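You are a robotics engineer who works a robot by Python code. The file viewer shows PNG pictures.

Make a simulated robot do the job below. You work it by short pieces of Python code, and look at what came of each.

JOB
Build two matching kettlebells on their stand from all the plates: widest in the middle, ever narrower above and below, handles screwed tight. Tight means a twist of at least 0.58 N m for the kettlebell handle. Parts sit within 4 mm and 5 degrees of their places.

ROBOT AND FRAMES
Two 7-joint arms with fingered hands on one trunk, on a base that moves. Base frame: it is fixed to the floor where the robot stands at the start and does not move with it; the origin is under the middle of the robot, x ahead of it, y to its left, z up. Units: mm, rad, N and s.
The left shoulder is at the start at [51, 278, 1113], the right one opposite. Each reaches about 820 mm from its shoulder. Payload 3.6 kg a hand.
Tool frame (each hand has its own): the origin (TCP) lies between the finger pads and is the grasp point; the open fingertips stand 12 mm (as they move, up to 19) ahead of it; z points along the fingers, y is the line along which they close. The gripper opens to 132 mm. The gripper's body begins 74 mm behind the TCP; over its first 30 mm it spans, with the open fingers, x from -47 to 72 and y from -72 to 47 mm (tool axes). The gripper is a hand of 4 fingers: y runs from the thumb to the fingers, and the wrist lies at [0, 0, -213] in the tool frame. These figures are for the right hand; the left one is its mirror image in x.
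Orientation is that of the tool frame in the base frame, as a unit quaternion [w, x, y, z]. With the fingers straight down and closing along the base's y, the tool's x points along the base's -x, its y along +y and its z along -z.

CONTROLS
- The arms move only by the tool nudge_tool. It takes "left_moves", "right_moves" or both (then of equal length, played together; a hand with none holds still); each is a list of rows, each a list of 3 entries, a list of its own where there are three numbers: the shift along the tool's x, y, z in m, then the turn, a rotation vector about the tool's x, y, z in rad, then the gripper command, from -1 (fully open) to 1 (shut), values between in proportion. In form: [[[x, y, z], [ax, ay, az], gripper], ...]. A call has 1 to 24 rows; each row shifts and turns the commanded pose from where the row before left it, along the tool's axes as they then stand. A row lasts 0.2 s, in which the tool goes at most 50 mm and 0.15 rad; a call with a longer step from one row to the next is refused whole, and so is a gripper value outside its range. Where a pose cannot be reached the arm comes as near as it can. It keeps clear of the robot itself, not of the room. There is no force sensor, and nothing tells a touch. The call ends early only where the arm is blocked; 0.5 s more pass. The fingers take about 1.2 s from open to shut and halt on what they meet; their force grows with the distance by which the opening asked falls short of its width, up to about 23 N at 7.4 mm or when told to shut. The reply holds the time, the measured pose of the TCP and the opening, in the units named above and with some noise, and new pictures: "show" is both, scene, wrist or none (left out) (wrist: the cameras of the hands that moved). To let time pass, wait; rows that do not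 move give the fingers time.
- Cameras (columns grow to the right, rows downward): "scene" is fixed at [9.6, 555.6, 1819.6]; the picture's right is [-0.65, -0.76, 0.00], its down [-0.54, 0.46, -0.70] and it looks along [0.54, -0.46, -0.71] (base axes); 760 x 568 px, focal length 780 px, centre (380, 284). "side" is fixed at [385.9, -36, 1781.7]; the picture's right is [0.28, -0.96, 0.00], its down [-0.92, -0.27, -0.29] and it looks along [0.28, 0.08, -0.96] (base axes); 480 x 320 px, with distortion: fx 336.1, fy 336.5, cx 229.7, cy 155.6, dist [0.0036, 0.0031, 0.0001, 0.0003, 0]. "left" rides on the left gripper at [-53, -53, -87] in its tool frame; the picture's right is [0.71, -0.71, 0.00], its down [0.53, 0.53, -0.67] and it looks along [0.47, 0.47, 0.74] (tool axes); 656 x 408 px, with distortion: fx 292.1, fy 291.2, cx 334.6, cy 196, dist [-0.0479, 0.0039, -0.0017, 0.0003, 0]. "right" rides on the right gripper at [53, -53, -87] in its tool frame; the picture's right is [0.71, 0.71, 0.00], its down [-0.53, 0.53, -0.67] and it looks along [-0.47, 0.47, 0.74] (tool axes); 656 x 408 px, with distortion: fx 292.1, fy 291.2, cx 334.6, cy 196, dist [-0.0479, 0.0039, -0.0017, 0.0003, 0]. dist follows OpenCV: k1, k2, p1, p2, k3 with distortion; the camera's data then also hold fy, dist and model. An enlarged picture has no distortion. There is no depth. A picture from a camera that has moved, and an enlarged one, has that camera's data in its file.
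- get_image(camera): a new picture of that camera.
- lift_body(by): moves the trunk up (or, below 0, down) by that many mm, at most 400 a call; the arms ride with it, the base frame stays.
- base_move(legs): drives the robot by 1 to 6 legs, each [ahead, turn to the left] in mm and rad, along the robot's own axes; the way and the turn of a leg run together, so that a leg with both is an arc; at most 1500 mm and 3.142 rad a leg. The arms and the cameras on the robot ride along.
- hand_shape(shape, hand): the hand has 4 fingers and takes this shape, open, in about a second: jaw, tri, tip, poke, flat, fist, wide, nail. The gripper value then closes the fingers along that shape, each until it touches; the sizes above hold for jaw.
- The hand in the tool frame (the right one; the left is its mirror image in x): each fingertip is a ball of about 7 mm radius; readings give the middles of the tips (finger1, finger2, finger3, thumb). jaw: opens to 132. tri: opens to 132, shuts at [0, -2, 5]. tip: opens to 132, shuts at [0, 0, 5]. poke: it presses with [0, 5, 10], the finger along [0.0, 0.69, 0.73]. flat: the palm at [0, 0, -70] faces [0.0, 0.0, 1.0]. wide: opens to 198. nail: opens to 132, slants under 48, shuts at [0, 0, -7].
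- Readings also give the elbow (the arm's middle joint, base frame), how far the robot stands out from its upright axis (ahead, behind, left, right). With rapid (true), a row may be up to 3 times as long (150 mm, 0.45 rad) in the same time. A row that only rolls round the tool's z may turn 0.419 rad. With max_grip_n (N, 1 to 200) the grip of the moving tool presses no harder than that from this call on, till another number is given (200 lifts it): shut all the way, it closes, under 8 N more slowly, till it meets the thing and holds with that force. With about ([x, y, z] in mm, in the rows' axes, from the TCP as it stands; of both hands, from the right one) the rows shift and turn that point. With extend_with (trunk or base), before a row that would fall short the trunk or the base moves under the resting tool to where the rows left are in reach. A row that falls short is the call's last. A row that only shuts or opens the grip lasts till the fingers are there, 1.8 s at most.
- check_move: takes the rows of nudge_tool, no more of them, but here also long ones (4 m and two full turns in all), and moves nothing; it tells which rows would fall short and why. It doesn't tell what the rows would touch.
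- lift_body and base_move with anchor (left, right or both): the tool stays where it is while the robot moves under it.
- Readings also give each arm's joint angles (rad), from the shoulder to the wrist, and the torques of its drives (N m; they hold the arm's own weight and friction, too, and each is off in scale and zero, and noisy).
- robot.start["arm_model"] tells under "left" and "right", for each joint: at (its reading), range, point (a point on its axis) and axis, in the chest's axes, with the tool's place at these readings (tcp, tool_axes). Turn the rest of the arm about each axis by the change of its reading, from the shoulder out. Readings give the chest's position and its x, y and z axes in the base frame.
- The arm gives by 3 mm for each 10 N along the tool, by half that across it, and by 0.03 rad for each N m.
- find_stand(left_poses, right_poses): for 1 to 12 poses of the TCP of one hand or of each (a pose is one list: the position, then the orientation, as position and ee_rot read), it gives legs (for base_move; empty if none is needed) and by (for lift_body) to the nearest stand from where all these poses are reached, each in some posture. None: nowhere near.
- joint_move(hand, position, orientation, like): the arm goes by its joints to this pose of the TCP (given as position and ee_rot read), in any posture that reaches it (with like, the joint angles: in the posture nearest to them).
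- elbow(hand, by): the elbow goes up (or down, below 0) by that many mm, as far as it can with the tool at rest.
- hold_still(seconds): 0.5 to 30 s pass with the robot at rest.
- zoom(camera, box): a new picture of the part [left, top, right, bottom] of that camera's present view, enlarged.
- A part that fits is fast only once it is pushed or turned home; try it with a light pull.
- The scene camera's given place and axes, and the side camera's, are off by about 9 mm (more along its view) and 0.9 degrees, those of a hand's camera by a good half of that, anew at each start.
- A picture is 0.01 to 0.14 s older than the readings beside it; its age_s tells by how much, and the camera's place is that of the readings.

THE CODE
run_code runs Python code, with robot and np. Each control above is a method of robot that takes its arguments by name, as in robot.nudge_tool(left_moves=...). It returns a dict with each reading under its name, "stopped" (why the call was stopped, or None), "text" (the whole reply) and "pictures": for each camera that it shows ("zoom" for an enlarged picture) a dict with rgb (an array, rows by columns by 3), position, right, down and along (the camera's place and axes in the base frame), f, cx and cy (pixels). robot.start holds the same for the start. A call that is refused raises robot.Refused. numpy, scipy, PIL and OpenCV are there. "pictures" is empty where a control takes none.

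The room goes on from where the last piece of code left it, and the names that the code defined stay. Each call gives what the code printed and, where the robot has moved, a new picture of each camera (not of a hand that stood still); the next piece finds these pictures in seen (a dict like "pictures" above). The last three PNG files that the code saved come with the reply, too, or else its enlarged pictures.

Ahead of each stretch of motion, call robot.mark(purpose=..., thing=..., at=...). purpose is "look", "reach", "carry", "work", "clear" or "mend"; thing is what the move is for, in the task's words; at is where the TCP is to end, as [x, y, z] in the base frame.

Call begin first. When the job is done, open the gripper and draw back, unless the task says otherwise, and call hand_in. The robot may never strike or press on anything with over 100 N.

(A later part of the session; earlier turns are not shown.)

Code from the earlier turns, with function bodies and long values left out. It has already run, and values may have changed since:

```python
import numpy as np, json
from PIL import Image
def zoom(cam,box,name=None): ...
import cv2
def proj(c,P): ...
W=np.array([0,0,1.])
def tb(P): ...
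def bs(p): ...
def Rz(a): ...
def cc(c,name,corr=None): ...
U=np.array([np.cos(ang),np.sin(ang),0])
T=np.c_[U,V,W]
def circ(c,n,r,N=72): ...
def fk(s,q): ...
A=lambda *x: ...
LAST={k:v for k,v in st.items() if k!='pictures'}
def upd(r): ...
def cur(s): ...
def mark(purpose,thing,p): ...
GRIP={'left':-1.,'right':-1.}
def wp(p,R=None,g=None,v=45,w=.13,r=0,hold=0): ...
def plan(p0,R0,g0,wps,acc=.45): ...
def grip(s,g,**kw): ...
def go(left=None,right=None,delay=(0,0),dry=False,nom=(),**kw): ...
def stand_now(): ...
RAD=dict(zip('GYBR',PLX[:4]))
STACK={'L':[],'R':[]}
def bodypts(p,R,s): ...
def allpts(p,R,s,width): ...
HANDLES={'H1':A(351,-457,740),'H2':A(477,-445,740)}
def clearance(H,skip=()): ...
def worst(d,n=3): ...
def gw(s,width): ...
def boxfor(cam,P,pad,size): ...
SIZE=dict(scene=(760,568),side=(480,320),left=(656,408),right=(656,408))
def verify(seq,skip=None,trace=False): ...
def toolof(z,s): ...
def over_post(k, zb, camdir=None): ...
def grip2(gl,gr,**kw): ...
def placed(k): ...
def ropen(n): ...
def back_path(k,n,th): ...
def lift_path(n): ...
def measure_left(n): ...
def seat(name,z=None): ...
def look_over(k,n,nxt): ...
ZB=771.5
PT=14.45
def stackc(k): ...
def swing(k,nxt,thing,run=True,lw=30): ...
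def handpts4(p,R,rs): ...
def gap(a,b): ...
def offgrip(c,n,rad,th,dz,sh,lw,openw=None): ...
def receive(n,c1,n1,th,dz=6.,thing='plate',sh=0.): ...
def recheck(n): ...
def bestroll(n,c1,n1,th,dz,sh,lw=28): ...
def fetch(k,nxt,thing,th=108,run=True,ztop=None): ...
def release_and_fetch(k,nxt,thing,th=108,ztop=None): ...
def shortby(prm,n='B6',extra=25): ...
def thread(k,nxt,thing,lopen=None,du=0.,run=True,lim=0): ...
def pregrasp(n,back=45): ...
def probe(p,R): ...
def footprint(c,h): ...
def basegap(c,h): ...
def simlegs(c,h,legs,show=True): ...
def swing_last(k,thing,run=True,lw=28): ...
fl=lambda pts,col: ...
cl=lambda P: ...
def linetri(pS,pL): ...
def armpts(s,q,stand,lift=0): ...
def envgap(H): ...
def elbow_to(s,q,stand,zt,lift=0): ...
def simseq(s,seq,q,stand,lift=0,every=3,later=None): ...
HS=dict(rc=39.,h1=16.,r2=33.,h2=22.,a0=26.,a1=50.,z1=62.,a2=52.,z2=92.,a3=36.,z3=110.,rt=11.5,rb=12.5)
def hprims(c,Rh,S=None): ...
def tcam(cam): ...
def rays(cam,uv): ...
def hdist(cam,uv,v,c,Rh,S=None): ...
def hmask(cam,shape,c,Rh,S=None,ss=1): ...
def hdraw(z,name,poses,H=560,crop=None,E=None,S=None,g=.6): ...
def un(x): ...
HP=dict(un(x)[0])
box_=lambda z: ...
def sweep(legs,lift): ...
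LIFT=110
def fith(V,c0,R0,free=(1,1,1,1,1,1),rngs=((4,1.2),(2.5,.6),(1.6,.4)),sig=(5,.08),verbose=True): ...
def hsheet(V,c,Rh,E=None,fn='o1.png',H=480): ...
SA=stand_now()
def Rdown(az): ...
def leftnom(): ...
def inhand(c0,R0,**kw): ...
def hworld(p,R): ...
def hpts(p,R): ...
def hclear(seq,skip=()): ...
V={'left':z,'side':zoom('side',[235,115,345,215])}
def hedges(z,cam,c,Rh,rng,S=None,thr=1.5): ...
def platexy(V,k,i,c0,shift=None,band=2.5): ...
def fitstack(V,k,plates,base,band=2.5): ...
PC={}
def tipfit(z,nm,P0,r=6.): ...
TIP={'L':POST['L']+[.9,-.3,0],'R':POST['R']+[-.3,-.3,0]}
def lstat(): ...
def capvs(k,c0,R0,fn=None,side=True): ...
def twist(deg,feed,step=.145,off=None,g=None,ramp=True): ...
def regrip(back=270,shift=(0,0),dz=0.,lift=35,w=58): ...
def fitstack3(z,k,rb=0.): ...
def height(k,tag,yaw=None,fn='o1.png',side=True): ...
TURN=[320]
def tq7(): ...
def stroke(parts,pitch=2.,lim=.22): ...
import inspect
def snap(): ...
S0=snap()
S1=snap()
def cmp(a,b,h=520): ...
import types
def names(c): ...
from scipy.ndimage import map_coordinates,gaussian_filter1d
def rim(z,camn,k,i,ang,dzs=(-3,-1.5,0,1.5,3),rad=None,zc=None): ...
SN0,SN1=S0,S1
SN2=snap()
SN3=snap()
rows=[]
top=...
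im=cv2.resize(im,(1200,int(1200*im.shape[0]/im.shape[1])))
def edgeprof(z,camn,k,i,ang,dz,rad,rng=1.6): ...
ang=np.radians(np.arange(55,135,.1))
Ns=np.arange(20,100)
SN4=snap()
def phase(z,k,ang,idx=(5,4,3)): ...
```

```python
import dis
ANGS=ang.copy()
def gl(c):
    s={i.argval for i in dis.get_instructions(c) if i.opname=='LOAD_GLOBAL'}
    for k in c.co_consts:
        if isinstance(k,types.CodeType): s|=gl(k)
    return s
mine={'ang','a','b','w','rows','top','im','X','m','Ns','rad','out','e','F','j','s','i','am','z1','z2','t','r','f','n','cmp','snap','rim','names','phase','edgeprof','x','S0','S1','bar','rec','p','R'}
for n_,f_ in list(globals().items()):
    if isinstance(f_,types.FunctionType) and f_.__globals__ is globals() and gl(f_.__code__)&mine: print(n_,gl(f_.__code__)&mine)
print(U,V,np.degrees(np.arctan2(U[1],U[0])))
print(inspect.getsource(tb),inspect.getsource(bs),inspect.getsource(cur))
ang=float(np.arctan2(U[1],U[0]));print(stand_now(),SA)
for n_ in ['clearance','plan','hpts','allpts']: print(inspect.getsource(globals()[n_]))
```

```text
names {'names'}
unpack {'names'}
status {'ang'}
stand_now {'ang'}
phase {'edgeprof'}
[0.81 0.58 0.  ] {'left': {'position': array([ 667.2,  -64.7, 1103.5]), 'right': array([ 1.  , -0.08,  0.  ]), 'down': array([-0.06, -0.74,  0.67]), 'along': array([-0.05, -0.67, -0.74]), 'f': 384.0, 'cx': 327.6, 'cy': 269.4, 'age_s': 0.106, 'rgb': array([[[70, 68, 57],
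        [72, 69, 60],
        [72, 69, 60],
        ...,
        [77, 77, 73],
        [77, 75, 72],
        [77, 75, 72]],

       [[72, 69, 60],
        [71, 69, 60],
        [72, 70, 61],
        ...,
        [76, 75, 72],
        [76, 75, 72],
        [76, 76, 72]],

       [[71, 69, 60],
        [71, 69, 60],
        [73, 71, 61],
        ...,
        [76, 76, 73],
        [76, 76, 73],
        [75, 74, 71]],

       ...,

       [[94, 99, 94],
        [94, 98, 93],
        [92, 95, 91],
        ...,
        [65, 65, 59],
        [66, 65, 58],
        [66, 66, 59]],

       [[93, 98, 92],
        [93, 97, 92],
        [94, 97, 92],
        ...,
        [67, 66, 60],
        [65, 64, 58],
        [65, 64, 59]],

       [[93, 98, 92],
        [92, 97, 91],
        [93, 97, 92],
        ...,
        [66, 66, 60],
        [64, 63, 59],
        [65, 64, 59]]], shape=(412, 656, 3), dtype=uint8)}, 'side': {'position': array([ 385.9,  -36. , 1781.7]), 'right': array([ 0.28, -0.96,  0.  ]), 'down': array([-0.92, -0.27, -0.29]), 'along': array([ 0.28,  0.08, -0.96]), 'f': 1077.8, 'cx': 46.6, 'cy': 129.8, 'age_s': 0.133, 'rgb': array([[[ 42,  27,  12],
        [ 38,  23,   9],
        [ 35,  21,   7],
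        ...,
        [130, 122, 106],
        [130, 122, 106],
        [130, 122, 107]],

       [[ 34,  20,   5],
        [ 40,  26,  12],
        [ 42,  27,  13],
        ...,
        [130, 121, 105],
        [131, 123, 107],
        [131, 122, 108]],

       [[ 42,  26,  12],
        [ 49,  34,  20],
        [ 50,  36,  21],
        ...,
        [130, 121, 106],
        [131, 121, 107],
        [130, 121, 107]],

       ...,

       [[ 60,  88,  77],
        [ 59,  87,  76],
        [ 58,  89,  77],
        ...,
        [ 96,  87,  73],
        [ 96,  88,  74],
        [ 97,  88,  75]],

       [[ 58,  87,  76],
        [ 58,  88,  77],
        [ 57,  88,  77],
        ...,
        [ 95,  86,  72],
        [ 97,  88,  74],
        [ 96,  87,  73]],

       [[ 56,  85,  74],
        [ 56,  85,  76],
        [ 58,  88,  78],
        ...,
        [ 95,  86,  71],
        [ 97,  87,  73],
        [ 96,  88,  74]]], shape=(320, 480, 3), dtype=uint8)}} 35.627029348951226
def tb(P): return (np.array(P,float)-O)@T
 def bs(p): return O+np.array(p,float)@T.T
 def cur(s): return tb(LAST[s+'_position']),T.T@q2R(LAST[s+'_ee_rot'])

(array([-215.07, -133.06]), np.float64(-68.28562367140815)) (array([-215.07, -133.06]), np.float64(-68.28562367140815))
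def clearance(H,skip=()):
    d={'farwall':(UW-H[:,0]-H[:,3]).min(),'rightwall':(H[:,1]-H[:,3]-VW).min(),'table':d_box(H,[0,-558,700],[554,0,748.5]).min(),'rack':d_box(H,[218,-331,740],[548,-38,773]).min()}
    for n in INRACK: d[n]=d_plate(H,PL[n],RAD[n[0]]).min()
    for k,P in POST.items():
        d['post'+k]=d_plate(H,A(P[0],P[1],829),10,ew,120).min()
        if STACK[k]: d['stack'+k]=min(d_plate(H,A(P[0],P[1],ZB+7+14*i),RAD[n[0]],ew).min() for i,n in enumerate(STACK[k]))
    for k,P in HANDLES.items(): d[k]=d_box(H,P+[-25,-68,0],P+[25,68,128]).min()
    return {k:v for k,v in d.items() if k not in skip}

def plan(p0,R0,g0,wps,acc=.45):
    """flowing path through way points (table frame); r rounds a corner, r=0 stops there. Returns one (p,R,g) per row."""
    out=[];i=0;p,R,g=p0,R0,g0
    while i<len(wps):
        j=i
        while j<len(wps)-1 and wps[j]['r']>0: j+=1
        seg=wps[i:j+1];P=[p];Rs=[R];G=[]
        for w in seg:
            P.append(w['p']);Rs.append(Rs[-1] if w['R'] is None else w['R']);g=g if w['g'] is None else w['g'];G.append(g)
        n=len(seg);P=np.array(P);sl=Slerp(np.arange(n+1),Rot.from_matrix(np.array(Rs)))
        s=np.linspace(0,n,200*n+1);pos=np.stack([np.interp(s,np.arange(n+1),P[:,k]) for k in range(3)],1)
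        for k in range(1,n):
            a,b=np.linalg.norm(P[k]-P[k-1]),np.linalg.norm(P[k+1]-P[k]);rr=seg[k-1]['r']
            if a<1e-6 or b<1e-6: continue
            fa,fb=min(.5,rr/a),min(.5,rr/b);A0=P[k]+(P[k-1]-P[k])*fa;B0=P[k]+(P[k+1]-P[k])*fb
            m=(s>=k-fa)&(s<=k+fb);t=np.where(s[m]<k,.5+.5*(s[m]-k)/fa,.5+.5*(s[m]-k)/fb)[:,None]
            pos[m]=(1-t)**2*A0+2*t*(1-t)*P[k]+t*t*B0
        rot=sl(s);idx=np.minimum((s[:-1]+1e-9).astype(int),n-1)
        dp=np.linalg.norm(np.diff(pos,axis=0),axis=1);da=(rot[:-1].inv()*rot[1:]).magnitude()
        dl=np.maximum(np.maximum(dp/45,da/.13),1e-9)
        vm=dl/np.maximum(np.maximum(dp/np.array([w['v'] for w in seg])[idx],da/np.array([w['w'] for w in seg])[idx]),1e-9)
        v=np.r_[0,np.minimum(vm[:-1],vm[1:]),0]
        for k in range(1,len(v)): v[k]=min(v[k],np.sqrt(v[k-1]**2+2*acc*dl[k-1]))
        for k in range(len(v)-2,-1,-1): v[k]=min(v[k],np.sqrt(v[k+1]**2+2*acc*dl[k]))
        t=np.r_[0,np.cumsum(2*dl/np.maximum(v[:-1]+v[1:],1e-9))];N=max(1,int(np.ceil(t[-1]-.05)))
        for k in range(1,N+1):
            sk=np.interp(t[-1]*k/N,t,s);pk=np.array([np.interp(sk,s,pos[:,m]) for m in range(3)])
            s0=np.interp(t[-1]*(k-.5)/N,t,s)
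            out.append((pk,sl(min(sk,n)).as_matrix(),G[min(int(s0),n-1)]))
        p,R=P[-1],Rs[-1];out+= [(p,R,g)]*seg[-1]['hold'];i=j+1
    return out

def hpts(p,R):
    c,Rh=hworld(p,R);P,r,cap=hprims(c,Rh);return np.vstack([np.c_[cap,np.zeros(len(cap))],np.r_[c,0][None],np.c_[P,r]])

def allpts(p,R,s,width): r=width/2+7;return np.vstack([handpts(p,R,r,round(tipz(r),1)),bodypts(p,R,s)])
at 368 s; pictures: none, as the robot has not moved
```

```python
HANDLES['onR']=A(100,-363,873)
p,R=cur('left');c2,R2h=HP['H2'];g65=gw('left',66)
# re-measure H2 with the fixed cameras
zs=zoom('scene',boxfor('scene',np.vstack([circ(bs([*c2[:2],741]),W,50),circ(bs([*c2[:2],860]),W,66)]),4,SIZE['scene']))
cc2,RR2,E2=fith({'scene':zs},c2,R2h,free=(1,1,0,0,0,1));print(cc2.round(1),np.degrees(np.arctan2(RR2[1,0],RR2[0,0])).round(1))
Image.fromarray(hdraw(zs,'scene',[(cc2,RR2)],480,E=E2.get('scene'))).save('o1.png')
WPS=[wp([p[0],p[1],1024],Rdown(91),g65,v=25,r=15),wp([215,-388,1024],Rdown(118),r=60),wp([c2[0],c2[1],945],Rdown(191.8),r=45),wp([c2[0],c2[1],884],v=30)]
g0=GRIP['left'];GRIP['left']=g65
seq=go(left=WPS,dry=True)
verify({'left':seq['left'][3:]},skip={'left':('H2',)}) if False else None
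for i,(pp,RR,g) in enumerate(seq['left']): print(i,pp.round(),worst(clearance(allpts(pp,RR,'left',66))))
GRIP['left']=g0
q=simseq('left',seq['left']+[(A(c2[0],c2[1],849),Rdown(191.8),g65)],np.array(LAST['left_joint angles']),SA,LIFT,every=3)
```

```text
cap [ 477.8 -447.2  740.5] bar [ 477.8 -447.2  848.2] yaw 101.7 tilt [0. 0.] {'scene': (339, 361)}
[ 477.8 -447.2  740.5] 101.7
19 rows {'left': 19} every row is in reach left 
0 [ 102. -363.  989.] [('onR', -8.5), ('postR', 92.9), ('stackR', 107.4)]
1 [ 102. -363. 1012.] [('onR', -0.6), ('postR', 115.1), ('stackR', 130.8)]
2 [ 120. -367. 1024.] [('onR', 11.0), ('postR', 123.9), ('stackR', 142.5)]
3 [ 151. -374. 1024.] [('onR', 11.0), ('postR', 123.5), ('rightwall', 133.6)]
4 [ 182. -381. 1023.] [('onR', 19.9), ('rightwall', 123.4), ('postR', 127.5)]
5 [ 213. -388. 1020.] [('onR', 41.6), ('rightwall', 114.1), ('postR', 135.7)]
6 [ 239. -393. 1015.] [('onR', 61.4), ('rightwall', 106.4), ('stackR', 145.0)]
7 [ 265. -399. 1009.] [('onR', 84.0), ('rightwall', 99.8), ('stackR', 151.6)]
8 [ 292. -405. 1001.] [('rightwall', 94.0), ('onR', 108.2), ('stackR', 162.3)]
9 [ 318. -411.  993.] [('rightwall', 89.1), ('onR', 133.3), ('H2', 146.7)]
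10 [ 344. -417.  985.] [('rightwall', 85.2), ('H2', 125.9), ('farwall', 152.2)]
11 [ 370. -423.  977.] [('rightwall', 82.0), ('H2', 107.4), ('farwall', 128.8)]
12 [ 396. -429.  970.] [('rightwall', 79.7), ('H2', 92.3), ('farwall', 106.1)]
13 [ 422. -435.  962.] [('rightwall', 78.1), ('H2', 81.6), ('farwall', 84.3)]
14 [ 448. -440.  953.] [('farwall', 59.2), ('rightwall', 72.6), ('H2', 73.4)]
15 [ 465. -444.  943.] [('farwall', 37.8), ('H2', 62.8), ('rightwall', 64.6)]
16 [ 477. -447.  921.] [('farwall', 24.7), ('H2', 41.0), ('rightwall', 61.1)]
17 [ 478. -447.  894.] [('H2', 13.9), ('farwall', 24.2), ('rightwall', 61.0)]
18 [ 478. -447.  884.] [('H2', 4.0), ('farwall', 24.2), ('rightwall', 61.0)]
0 [ 1.52  1.14 -1.51  2.32 -1.57  1.31 -2.92] tcp [ 102. -363.  989.] elbow robot [ 277.  485. 1276.] [('onR', 5.4), ('postR', 101.5)] 0.0
3 [ 1.56  1.28 -1.48  2.24 -1.44  1.35 -2.82] tcp [ 151. -374. 1024.] elbow robot [ 246.  511. 1296.] [('onR', 11.0), ('postR', 123.7)] 0.0
6 [ 1.51  1.38 -1.51  2.03 -1.43  1.33 -2.77] tcp [ 239. -393. 1015.] elbow robot [ 218.  533. 1292.] [('onR', 47.0), ('rightwall', 98.3)] 0.0
9 [ 1.45  1.39 -1.55  1.77 -1.42  1.3  -2.66] tcp [ 318. -411.  993.] elbow robot [ 216.  538. 1279.] [('rightwall', 81.1), ('onR', 122.1)] 0.0
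12 [ 1.39  1.32 -1.57  1.44 -1.37  1.27 -2.57] tcp [ 396. -429.  969.] elbow robot [ 232.  530. 1261.] [('rightwall', 73.0), ('H2', 89.6)] 0.0
15 [ 1.33  1.17 -1.58  1.02 -1.29  1.27 -2.48] tcp [ 465. -444.  943.] elbow robot [ 261.  508. 1232.] [('farwall', 31.2), ('rightwall', 58.0)] 0.0
18 [ 1.22  1.05 -1.58  0.83 -1.27  1.2  -2.56] tcp [ 478. -447.  884.] elbow robot [ 278.  490. 1193.] [('H2', 7.1), ('farwall', 17.5)] 0.0
19 [ 1.17  0.98 -1.57  0.73 -1.26  1.16 -2.61] tcp [ 478. -447.  849.] elbow robot [ 284.  479. 1169.] [('H2', 1.5), ('farwall', 17.5)] 0.0
at 368 s; pictures: scene, side, o1.png
```

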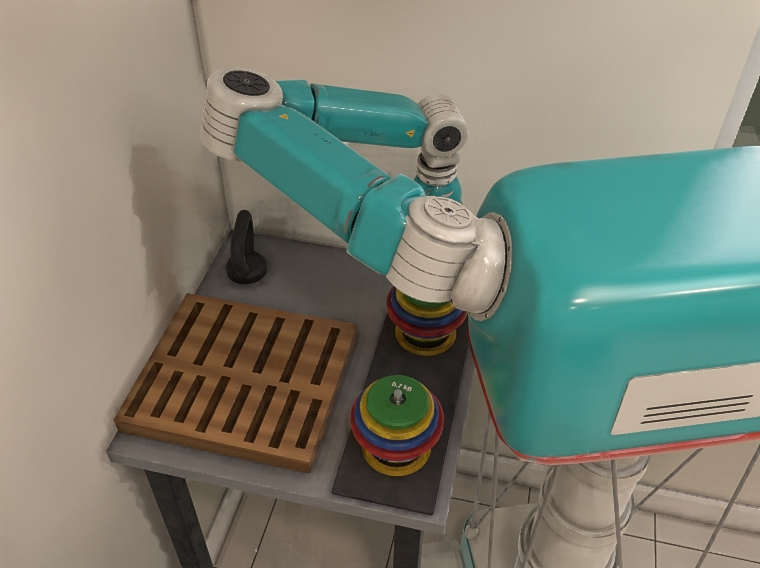

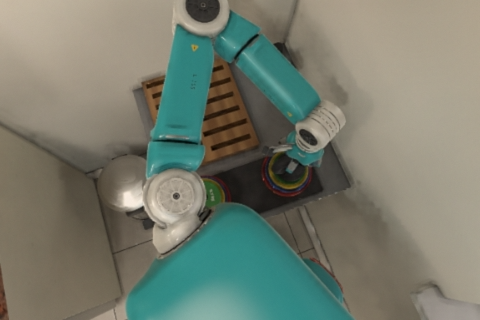

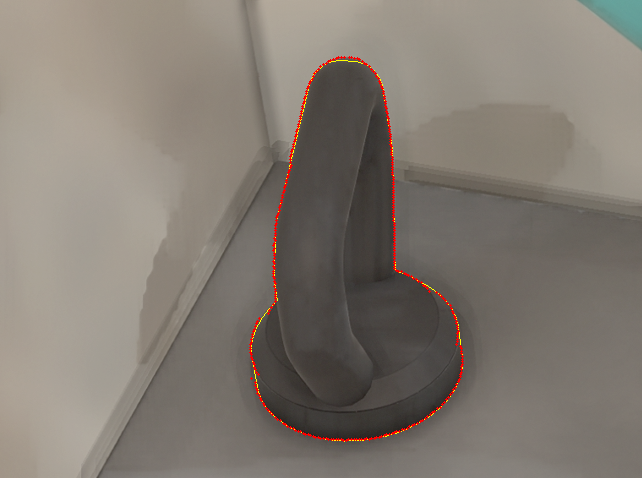

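```python
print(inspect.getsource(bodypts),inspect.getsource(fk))
qL=np.array(LAST['left_joint angles']);pf,Rf,pts,axs=fk('left',qL)
cp=np.array(LAST['chest position']);CA=np.array(LAST['chest axes']).T
Wb=lambda x:cp+CA@x
print([tb(Wb(x)).round() for x in pts],tb(Wb(pf)).round(),[(T.T@CA@a_).round(2) for a_ in axs])
p,R=cur('left');wr=p-213*R[:,2];ax6=T.T@CA@axs[5];print('wrist',wr.round(),ax6.round(2))
ims=[]
for camn in('side','scene'):
    z=zoom(camn,boxfor(camn,np.vstack([circ(bs(wr),n_,110) for n_ in np.eye(3)]),2,SIZE[camn]));cam=cc(z,camn);im=z['rgb'].copy()
    for d_,col in((-45,(255,0,0)),(0,(0,255,0)),(45,(0,0,255))):
        cv2.polylines(im,[proj(cam,circ(bs(wr+d_*ax6),T@ax6,40)).round().astype(np.int32)],True,col,1)
    cv2.polylines(im,[proj(cam,circ(bs(wr),W,79)).round().astype(np.int32)],True,(255,255,0),1)
    ims.append(cv2.resize(im,(int(im.shape[1]*640/im.shape[0]),640)))
Image.fromarray(np.hstack(ims)).save('o1.png')
```

```text
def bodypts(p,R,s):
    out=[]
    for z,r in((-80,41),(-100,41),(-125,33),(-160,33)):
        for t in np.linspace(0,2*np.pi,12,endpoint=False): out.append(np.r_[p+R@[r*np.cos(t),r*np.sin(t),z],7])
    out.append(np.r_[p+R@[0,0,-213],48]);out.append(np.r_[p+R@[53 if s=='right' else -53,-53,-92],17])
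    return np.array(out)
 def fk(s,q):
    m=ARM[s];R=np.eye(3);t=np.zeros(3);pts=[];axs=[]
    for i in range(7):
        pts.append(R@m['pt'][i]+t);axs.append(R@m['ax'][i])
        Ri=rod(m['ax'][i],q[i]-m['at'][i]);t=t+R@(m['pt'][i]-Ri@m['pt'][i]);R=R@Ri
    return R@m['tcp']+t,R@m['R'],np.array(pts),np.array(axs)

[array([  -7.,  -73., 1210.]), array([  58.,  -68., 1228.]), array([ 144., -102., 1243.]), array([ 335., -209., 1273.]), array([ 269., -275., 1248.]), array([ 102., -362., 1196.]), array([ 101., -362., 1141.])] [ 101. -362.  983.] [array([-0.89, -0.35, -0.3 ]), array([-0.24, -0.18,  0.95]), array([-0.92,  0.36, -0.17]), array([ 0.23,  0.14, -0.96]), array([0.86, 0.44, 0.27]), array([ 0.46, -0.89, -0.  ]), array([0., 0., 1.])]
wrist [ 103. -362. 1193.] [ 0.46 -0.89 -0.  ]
at 368 s; pictures: o1.png
```

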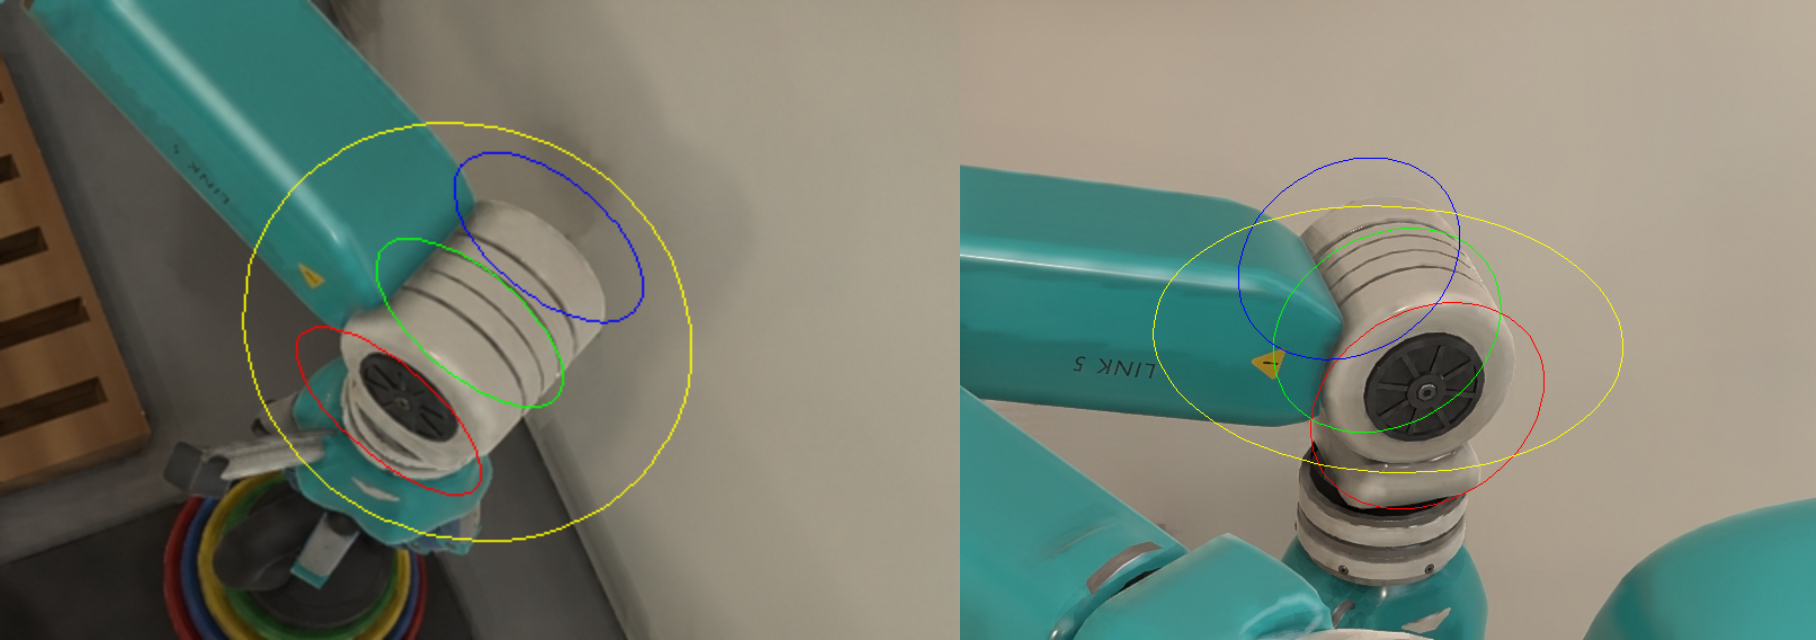

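```python
p,R=cur('left')
mark('clear','kettlebell handle (first, tight)',[p[0],p[1],p[2]+3])
r=upd(robot.nudge_tool(left_moves=[[[0,0,0],[0,0,-.06],g65],[[0,0,-.003],[0,0,-.08],g65]]));GRIP['left']=g65
lstat();print(r['stopped'])
if not r['stopped'] and LAST['left_grip_width']>55:
    mark('reach','kettlebell handle (second)',[c2[0],c2[1],849])
    go(left=WPS);lstat()
    z,c,Rh,E,d,B=inhand(cc2,RR2)
    Image.fromarray(hdraw(z,'left',[(c,Rh)],480,E=E.get('left'))).save('o1.png')
```

```text
t 369.1 p [ 100.5 -363.1  987.3] az 89.3 tilt [-0.2 -0.3] w 65.6 q7 -2.847 tq [11.32, 3.0, 4.37, -0.28, 0.12, -0.02, -0.13] stopped None
   tips [[-39.7, 0.8, 5.2], [0.2, 38.6, 5.1], [40.1, -0.3, 4.4], [-0.5, -39.4, 4.3]]
None
left rows 19 err [ 0.8  1.3 -2.2] rot deg [0.11 0.02 0.25]
t 374.0 p [ 478.5 -445.7  881.8] az -168.0 tilt [-0.   0.1] w 65.6 q7 -2.587 tq [15.11, 7.08, 3.36, -1.16, 0.09, -0.05, -0.06] stopped None
   tips [[-39.7, 0.8, 5.2], [0.2, 38.6, 5.1], [40.1, -0.3, 4.4], [-0.5, -39.4, 4.3]]
cap [ 477.8 -444.9  737.4] bar [ 478.5 -445.5  845.1] yaw 102.1 tilt [ 0.4 -0.4] {'left': (195, 236)}
in hand: cap [ -0.5  -1.  144.8] bar [-0.4  0.  37.1] axis [0.  0.5] roll 134.8
at 374 s; pictures: scene, left, side, o1.png
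```

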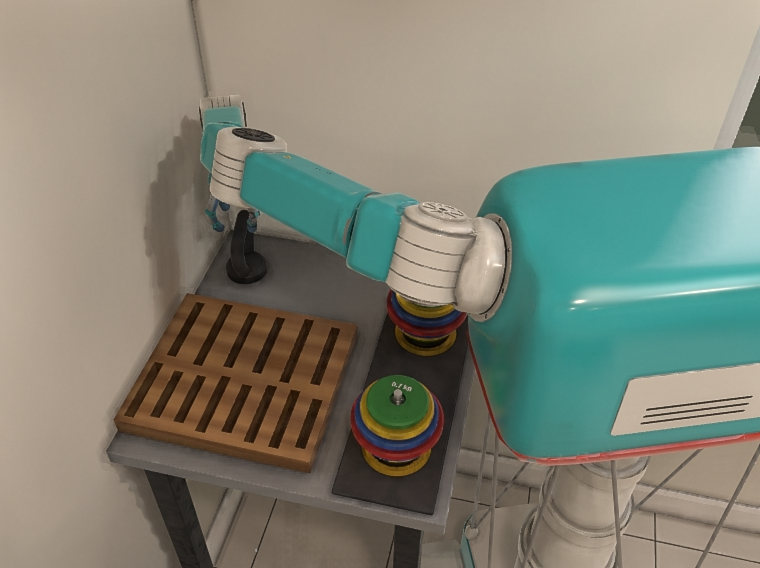

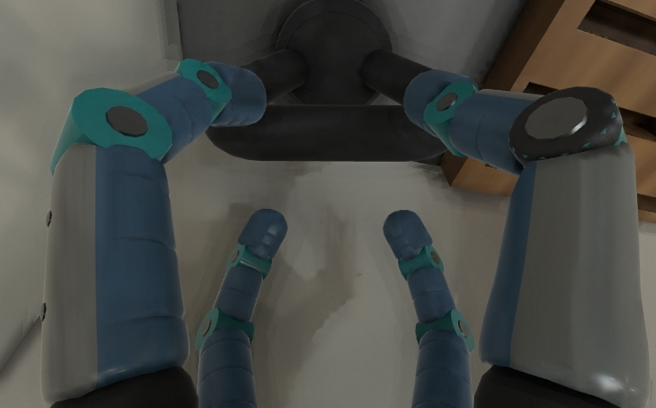

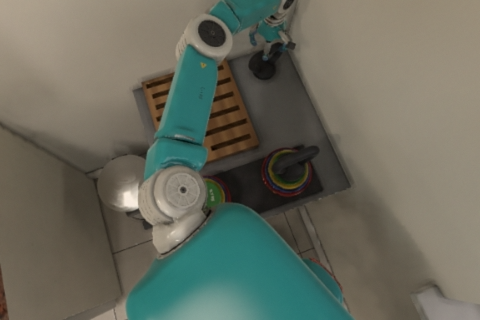

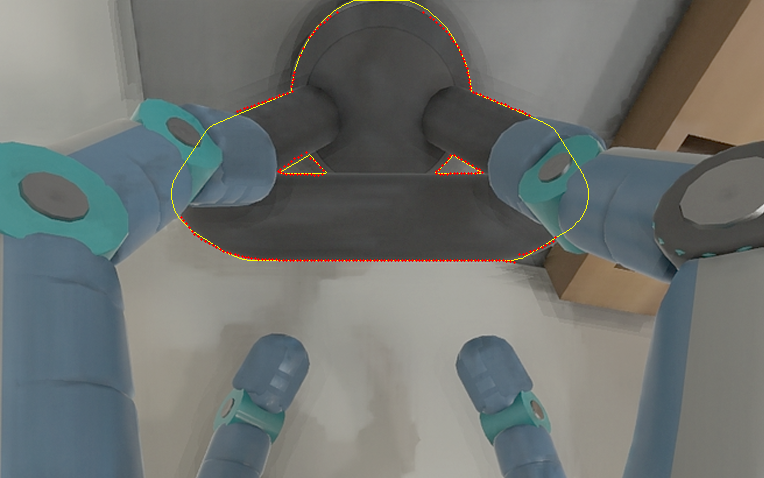

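```python
r=upd(robot.nudge_tool(left_moves=[[[-.0002,0,.010],[0,0,0],g65],[[-.0002,0,.017],[0,0,0],g65],[[0,0,.008],[0,0,0],g65]]));lstat()
z,c,Rh,E,d,B=inhand(cc2,RR2)
bar=d+B@[0,0,HS['z3']]
if not r['stopped'] and abs(bar[2]-1.5)<2.5 and np.hypot(*bar[:2])<2.5:
    grip('left',1);lstat()
    z,c,Rh,E,d,B=inhand(c+[0,0,2],Rh)
Image.fromarray(hdraw(z,'left',[(c,Rh)],480,E=E.get('left'))).save('o1.png')
for L_ in(-235,-260): simlegs(*stand_now(),[(L_,0)])
```

```text
t 375.1 p [ 478.1 -446.   847.7] az -168.0 tilt [-0.   0.1] w 65.6 q7 -2.641 tq [15.23, 6.73, 2.9, -1.68, 0.07, -0.07, -0.07] stopped None
   tips [[-39.7, 0.8, 5.2], [0.2, 38.6, 5.1], [40.1, -0.3, 4.4], [-0.5, -39.4, 4.3]]
cap [ 476.2 -445.3  738. ] bar [ 478.2 -445.2  845.6] yaw 101.8 tilt [1.1 0. ] {'left': (293, 361)}
in hand: cap [ -2.   -1.5 109.7] bar [-0.7  0.1  2. ] axis [0.7 0.8] roll 135.1
t 376.9 p [ 478.6 -447.4  844. ] az -168.0 tilt [-0.1  0.3] w 31.8 q7 -2.639 tq [18.82, 8.36, 3.83, -2.46, -0.01, 0.0, -0.12] stopped None
   tips [[-20.6, -0.5, 3.8], [0.3, 20.4, 3.4], [20.4, 0.6, 4.3], [-0.9, -19.8, 3.7]]
cap [ 477.6 -445.9  738.1] bar [ 479.3 -446.5  845.7] yaw 102.1 tilt [ 0.9 -0.3] {'left': (230, 278)}
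in hand: cap [ -1.5  -0.6 106.2] bar [-0.7  0.9 -1.4] axis [0.4 0.8] roll 134.7
(-235, 0) -> [-302.   85.] -68.3 {'leg1': 39, 'leg2': 176, 'cab': 68, 'wall': 118, 'bin': 272} left shoulder [ -24.  146. 1113.]
(-260, 0) -> [-311.  108.] -68.3 {'leg1': 39, 'leg2': 177, 'cab': 68, 'wall': 118, 'bin': 272} left shoulder [ -34.  170. 1113.]
at 377 s; pictures: scene, left, side, o1.png
```

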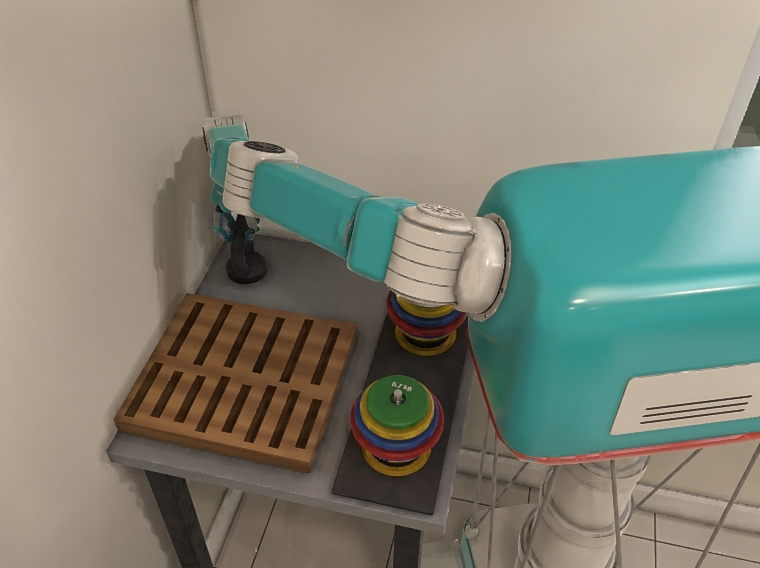

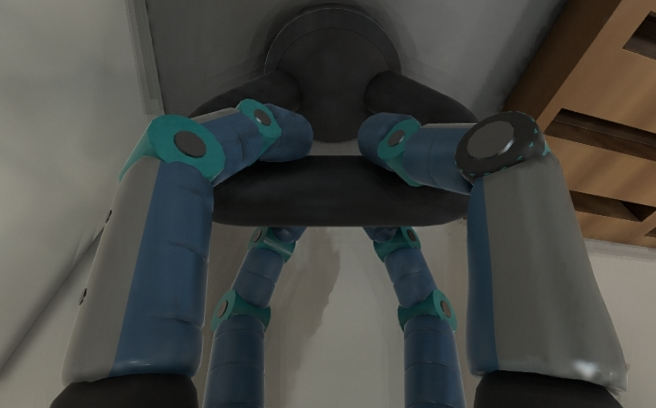

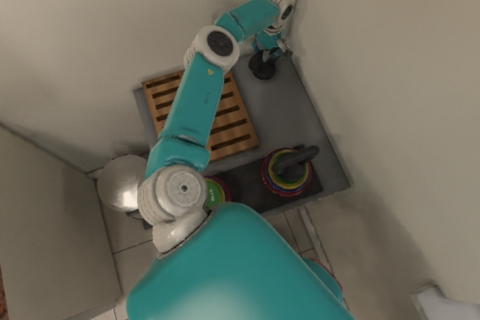

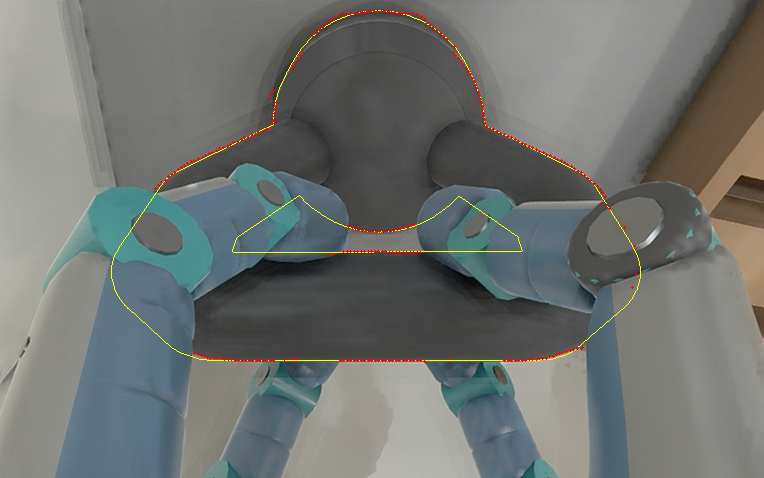

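```python
HH=(d.copy(),B.copy());HANDLES.pop('H2',None)
p,R=cur('left');p0=A(478.3,-446.5,848)
WA=[wp([p0[0]-2,p0[1]+1,895],None,1,v=22,r=25),wp([410,-392,955],Rdown(228),r=60,w=.14),wp([350,-368,992],Rdown(275),r=30,w=.14),wp([290,-350,1022],Rdown(322),w=.14)]
seqA=go(left=WA,dry=True)['left']
print(hclear(seqA[3:]))
for i,(pp,RR,g) in enumerate(seqA):
    if i%2==0: print(i,pp.round(),worst(clearance(allpts(pp,RR,'left',32))),worst(clearance(hpts(pp,RR)))[:2])
SL,_=simlegs(*stand_now(),[(-240,0)])
qA=simseq('left',seqA,np.array(LAST['left_joint angles']),SA,LIFT,every=3,later=SL)
H_,pt,Rt,el=armpts('left',qA,SL,LIFT)
seqB=plan(pt,Rt,1,[wp([150,-120,1020],Rdown(15),r=20,w=.14),wp([102.5,-112.7,1016],Rdown(72),w=.14)])
qB=simseq('left',seqB,qA,SL,LIFT,every=3);print(hclear(seqB))
print('right arm later',envgap(armpts('right',np.array(LAST['right_joint angles']),SL,LIFT)[0]))
```

```text
21 rows {'left': 21} every row is in reach left 
[('table', 49.7), ('farwall', 53.9), ('rightwall', 63.8)]
0 [ 478. -447.  854.] [('farwall', 30.6), ('rightwall', 66.7), ('table', 93.1)] [('table', -1.8), ('farwall', 40.4)]
2 [ 472. -442.  894.] [('farwall', 36.7), ('rightwall', 71.7), ('table', 133.0)] [('table', 38.2), ('farwall', 46.5)]
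4 [ 451. -425.  918.] [('farwall', 53.6), ('rightwall', 85.4), ('rack', 150.8)] [('table', 63.0), ('rack', 67.4)]
6 [ 422. -403.  943.] [('farwall', 79.8), ('rightwall', 93.1), ('rack', 165.4)] [('rack', 72.2), ('farwall', 87.3)]
8 [ 398. -389.  961.] [('rightwall', 94.3), ('farwall', 104.5), ('rack', 179.7)] [('rack', 84.0), ('farwall', 101.4)]
10 [ 378. -379.  975.] [('rightwall', 95.1), ('farwall', 129.2), ('rack', 191.7)] [('rack', 95.6), ('farwall', 115.5)]
12 [ 358. -371.  987.] [('rightwall', 99.7), ('farwall', 151.3), ('onR', 191.4)] [('rack', 107.1), ('table', 131.6)]
14 [ 338. -364.  998.] [('rightwall', 108.9), ('onR', 166.8), ('farwall', 170.3)] [('rack', 118.1), ('table', 142.6)]
16 [ 318. -358. 1008.] [('rightwall', 122.9), ('onR', 144.9), ('farwall', 184.5)] [('rack', 128.3), ('stackR', 130.7)]
18 [ 298. -352. 1018.] [('onR', 128.1), ('rightwall', 141.1), ('stackR', 186.2)] [('stackR', 118.9), ('onR', 125.2)]
20 [ 290. -350. 1022.] [('onR', 122.5), ('rightwall', 149.9), ('stackR', 184.1)] [('stackR', 114.2), ('onR', 121.4)]
(-240, 0) -> [-304.   90.] -68.3 {'leg1': 39, 'leg2': 176, 'cab': 68, 'wall': 118, 'bin': 272} left shoulder [ -26.  151. 1113.]
0 [ 1.17  0.98 -1.54  0.73 -1.29  1.18 -2.6 ] tcp [ 478. -447.  854.] elbow robot [ 283.  479. 1170.] [('farwall', 16.9), ('rightwall', 54.0)] 0.0
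3 [ 1.25  1.15 -1.56  1.01 -1.31  1.21 -2.35] tcp [ 465. -436.  905.] elbow robot [ 261.  509. 1213.] [('farwall', 27.0), ('rightwall', 61.5)] 0.0
6 [ 1.33  1.36 -1.6   1.42 -1.36  1.2  -1.72] tcp [ 422. -403.  943.] elbow robot [ 219.  540. 1254.] [('farwall', 63.0), ('rightwall', 87.9)] 0.0
9 [ 1.39  1.46 -1.62  1.64 -1.38  1.22 -1.18] tcp [ 388. -383.  968.] elbow robot [ 195.  551. 1275.] [('rightwall', 94.4), ('farwall', 100.7)] 0.0
12 [ 1.45  1.52 -1.63  1.79 -1.4   1.24 -0.66] tcp [ 358. -371.  987.] elbow robot [ 181.  556. 1288.] [('rightwall', 99.6), ('farwall', 120.7)] 0.0
15 [ 1.5   1.55 -1.63  1.92 -1.4   1.27 -0.15] tcp [ 328. -361. 1003.] elbow robot [ 172.  558. 1298.] [('rightwall', 115.3), ('farwall', 122.3)] 0.0
18 [ 1.55  1.57 -1.63  2.03 -1.4   1.29  0.35] tcp [ 298. -353. 1018.] elbow robot [ 166.  558. 1306.] [('onR', 104.6), ('farwall', 124.1)] 0.0
20 [ 1.56  1.58 -1.62  2.06 -1.39  1.3   0.49] tcp [ 290. -350. 1022.] elbow robot [ 165.  558. 1308.] [('onR', 97.7), ('farwall', 124.6)] 0.0
  later [ 201. -127. 1022.] [ 276.  143. 1308.] [('postL', 126.4), ('onR', 129.4), ('stackL', 140.5)] min u -95.0
0 [ 1.56  1.58 -1.63  2.07 -1.4   1.3   0.52] tcp [ 200. -127. 1022.] elbow robot [ 165.  558. 1308.] [('postL', 126.2), ('onR', 129.8)] 0.0
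3 [ 1.58  1.57 -1.63  2.12 -1.41  1.29  0.93] tcp [ 181. -124. 1021.] elbow robot [ 169.  556. 1309.] [('postL', 126.5), ('onR', 135.6)] 0.0
6 [ 1.6   1.55 -1.64  2.18 -1.42  1.28  1.41] tcp [ 159. -121. 1020.] elbow robot [ 174.  553. 1311.] [('onR', 119.6), ('postL', 121.6)] 0.0
9 [ 1.62  1.52 -1.65  2.24 -1.43  1.27  1.89] tcp [ 139. -118. 1019.] elbow robot [ 181.  549. 1313.] [('onR', 110.8), ('postL', 118.9)] 0.0
12 [ 1.63  1.5  -1.66  2.28 -1.44  1.26  2.36] tcp [ 120. -115. 1017.] elbow robot [ 189.  545. 1314.] [('onR', 111.2), ('postL', 121.1)] 0.0
15 [ 1.65  1.47 -1.66  2.32 -1.45  1.25  2.77] tcp [ 104. -113. 1016.] elbow robot [ 196.  540. 1315.] [('onR', 119.3), ('postL', 124.9)] 0.0
16 [ 1.65  1.47 -1.66  2.32 -1.45  1.25  2.8 ] tcp [ 103. -113. 1016.] elbow robot [ 197.  540. 1315.] [('onR', 120.2), ('postL', 125.3)] 0.0
[('postL', 20.8), ('stackL', 39.7), ('onR', 115.0)]
right arm later [('sill', 304.7), ('rightwall', 327.6), ('table', 462.4)]
at 377 s; pictures: scene, side
```

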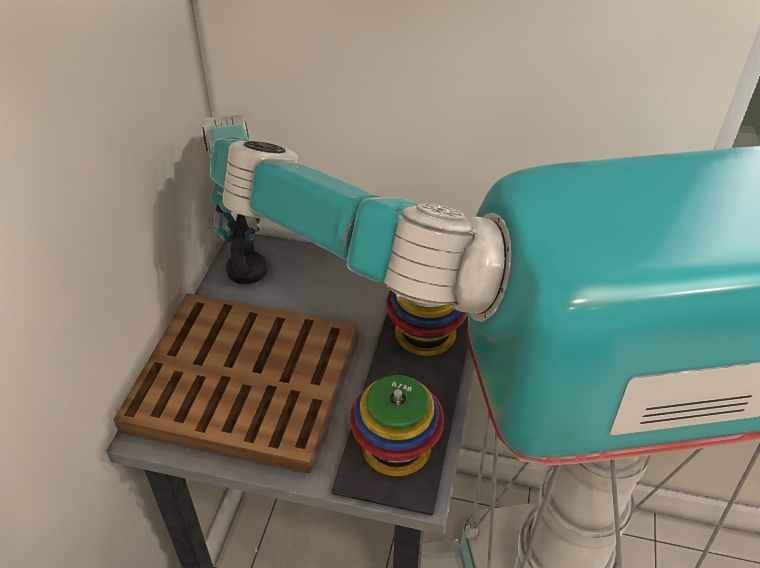

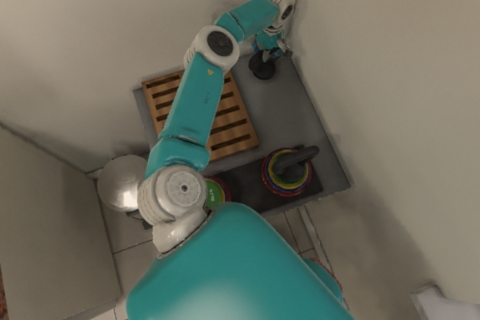

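```python
mark('carry','kettlebell handle (second)',[102,-112.7,986])
r=go(left=WA);lstat()
z,c,Rh,E,d,B=inhand(*hworld(*cur('left')))
if not r['stopped'] and abs(d[2]-106)<5 and np.hypot(*d[:2])<8:
    HH=(d.copy(),B.copy())
    r=upd(robot.base_move(legs=[[-240,0]]));print(r['stopped'],stand_now());lstat()
Image.fromarray(hdraw(z,'left',[(c,Rh)],480,E=E.get('left'))).save('o1.png')
```

```text
left rows 21 err [-1.9  2.2  3.5] rot deg [ 0.03 -0.36 -0.28]
t 382.3 p [ 288.1 -347.8 1025.5] az -38.3 tilt [0.4 0. ] w 31.3 q7 0.483 tq [14.39, 3.44, 8.09, -1.67, 0.13, 0.11, -0.13] stopped None
   tips [[-18.2, -0.5, 4.5], [0.0, 19.3, 3.2], [19.3, 0.6, 3.2], [-0.1, -19.4, 3.3]]
cap [ 292.1 -347.4  921. ] bar [ 290.7 -345.7 1028.7] yaw -128.5 tilt [-0.8  0.9] {'left': (220, 260)}
in hand: cap [ -0.9  -0.7 104.9] bar [-0.3  1.3 -2.8] axis [0.3 1.1] roll 135.3
None (array([-304.42,   92.63]), np.float64(-68.1137363328689))
t 384.6 p [ 198.5 -125.1 1025.3] az -38.2 tilt [ 0.2 -0.2] w 31.5 q7 0.485 tq [13.76, 3.09, 7.85, -1.69, 0.03, 0.03, -0.09] stopped None
   tips [[-18.2, -0.5, 4.5], [0.3, 19.9, 3.3], [19.3, 0.6, 3.2], [-0.1, -19.4, 3.3]]
at 385 s; pictures: scene, right, left, side, o1.png
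```

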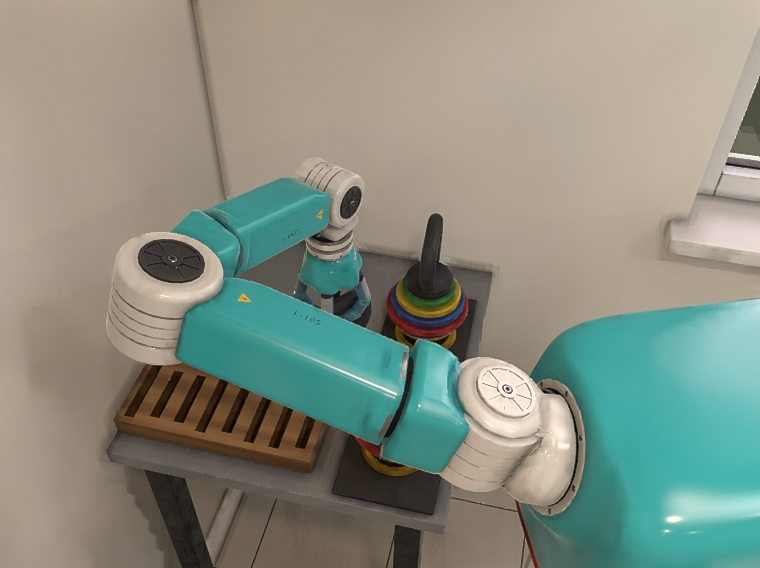

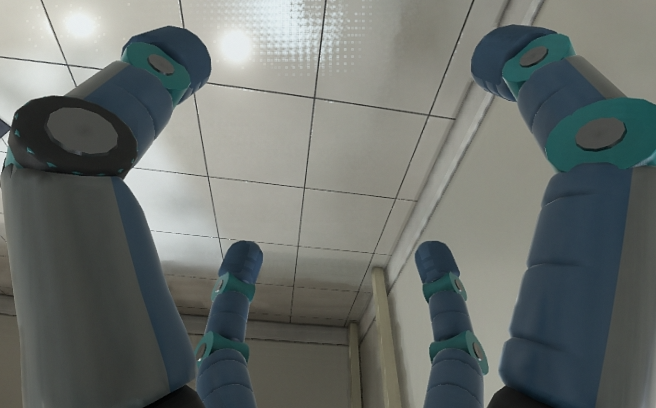

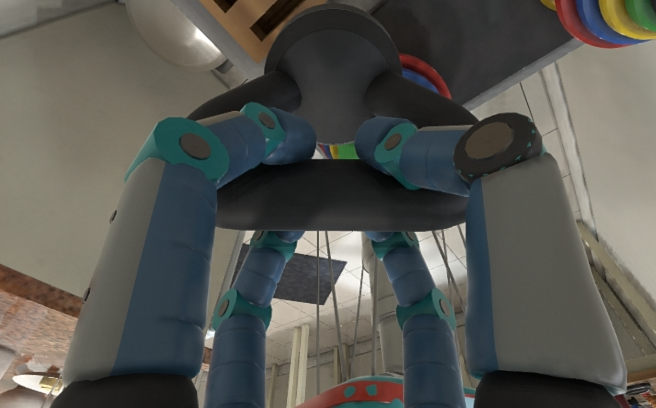

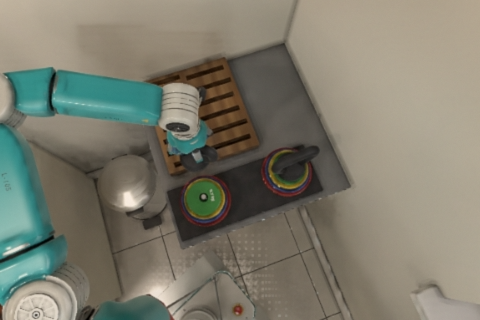

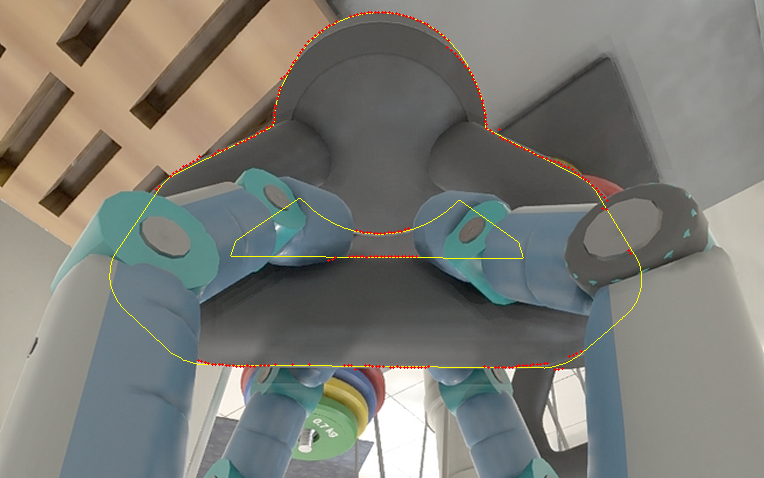

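```python
zc_=zoom('scene',boxfor('scene',np.vstack([circ(bs([*TIP['R'][:2],750]),W,75),circ(bs([*TIP['R'][:2],1000]),W,70)]),4,SIZE['scene']))
zs=zoom('side',boxfor('side',np.vstack([circ(bs([*TIP['R'][:2],850]),W,80),circ(bs([*TIP['R'][:2],1000]),W,70)]),4,SIZE['side']))
cR,RR_,ER=fith({'scene':zc_,'side':zs},A(100,-363,873),Rz(np.radians(-86)))
Image.fromarray(np.hstack([hdraw(zc_,'scene',[(cR,RR_)],560,E=ER.get('scene')),hdraw(zs,'side',[(cR,RR_)],560,E=ER.get('side'))])).save('o1.png')
z,c,Rh,E,d,B=inhand(*hworld(*cur('left')));HH=(d.copy(),B.copy())
zs=zoom('side',boxfor('side',circ(bs(c),W,75),4,SIZE['side']))
cS,RS,ES=fith({'side':zs},c,Rh,free=(1,1,0,0,0,0));print('side',cS.round(1),'by reading',hworld(*cur('left'))[0].round(1),'by cam pose',c.round(1))
zs2=zoom('side',boxfor('side',circ(bs([*TIP['L'][:2],870]),W,75),4,SIZE['side']))
print('stack L shift',fitstack({'side':zs2},'L',[3,4,5,6],PC['L'],band=3).round(2))
SL=stand_now()
WB=[wp([150,-119,1021],Rdown(17),r=20,w=.14),wp([101,-112.7,1016],Rdown(75),w=.14)]
seqB=go(left=WB,dry=True)['left'];q=simseq('left',seqB,np.array(LAST['left_joint angles']),SL,LIFT,every=8)
```

```text
cap [ 100.3 -363.   875. ] bar [ 100.3 -363.4  982.7] yaw -86.5 tilt [-0.  -0.2] {'scene': (206, 229), 'side': (104, 143)}
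cap [ 202.7 -126.3  921.6] bar [ 202.  -123.7 1029.2] yaw -128.0 tilt [-0.4  1.4] {'left': (241, 271)}
in hand: cap [ -1.2  -0.8 103.9] bar [-1.5  1.4 -3.8] axis [-0.2  1.2] roll 134.9
cap [ 200.2 -125.7  921.6] bar [ 199.5 -123.1 1029.2] yaw -128.0 tilt [-0.4  1.4] {'side': (98, 123)}
side [ 200.2 -125.7  921.6] by reading [ 200.2 -126.1  921.4] by cam pose [ 202.7 -126.3  921.6]
stack L shift [-0.15  1.09  0.31]
17 rows {'left': 17} every row is in reach left 
0 [ 1.61  1.57 -1.67  2.07 -1.39  1.29  0.53] tcp [ 197. -125. 1025.] elbow robot [ 167.  556. 1313.] [('postL', 128.3), ('onR', 130.1)] 0.0
8 [ 1.66  1.52 -1.7   2.21 -1.42  1.26  1.75] tcp [ 146. -118. 1020.] elbow robot [ 181.  548. 1317.] [('onR', 113.1), ('postL', 120.1)] 0.0
16 [ 1.69  1.45 -1.72  2.31 -1.44  1.23  2.85] tcp [ 101. -113. 1016.] elbow robot [ 201.  535. 1321.] [('onR', 121.8), ('postL', 125.8)] 0.0
at 385 s; pictures: scene, side, o1.png
```

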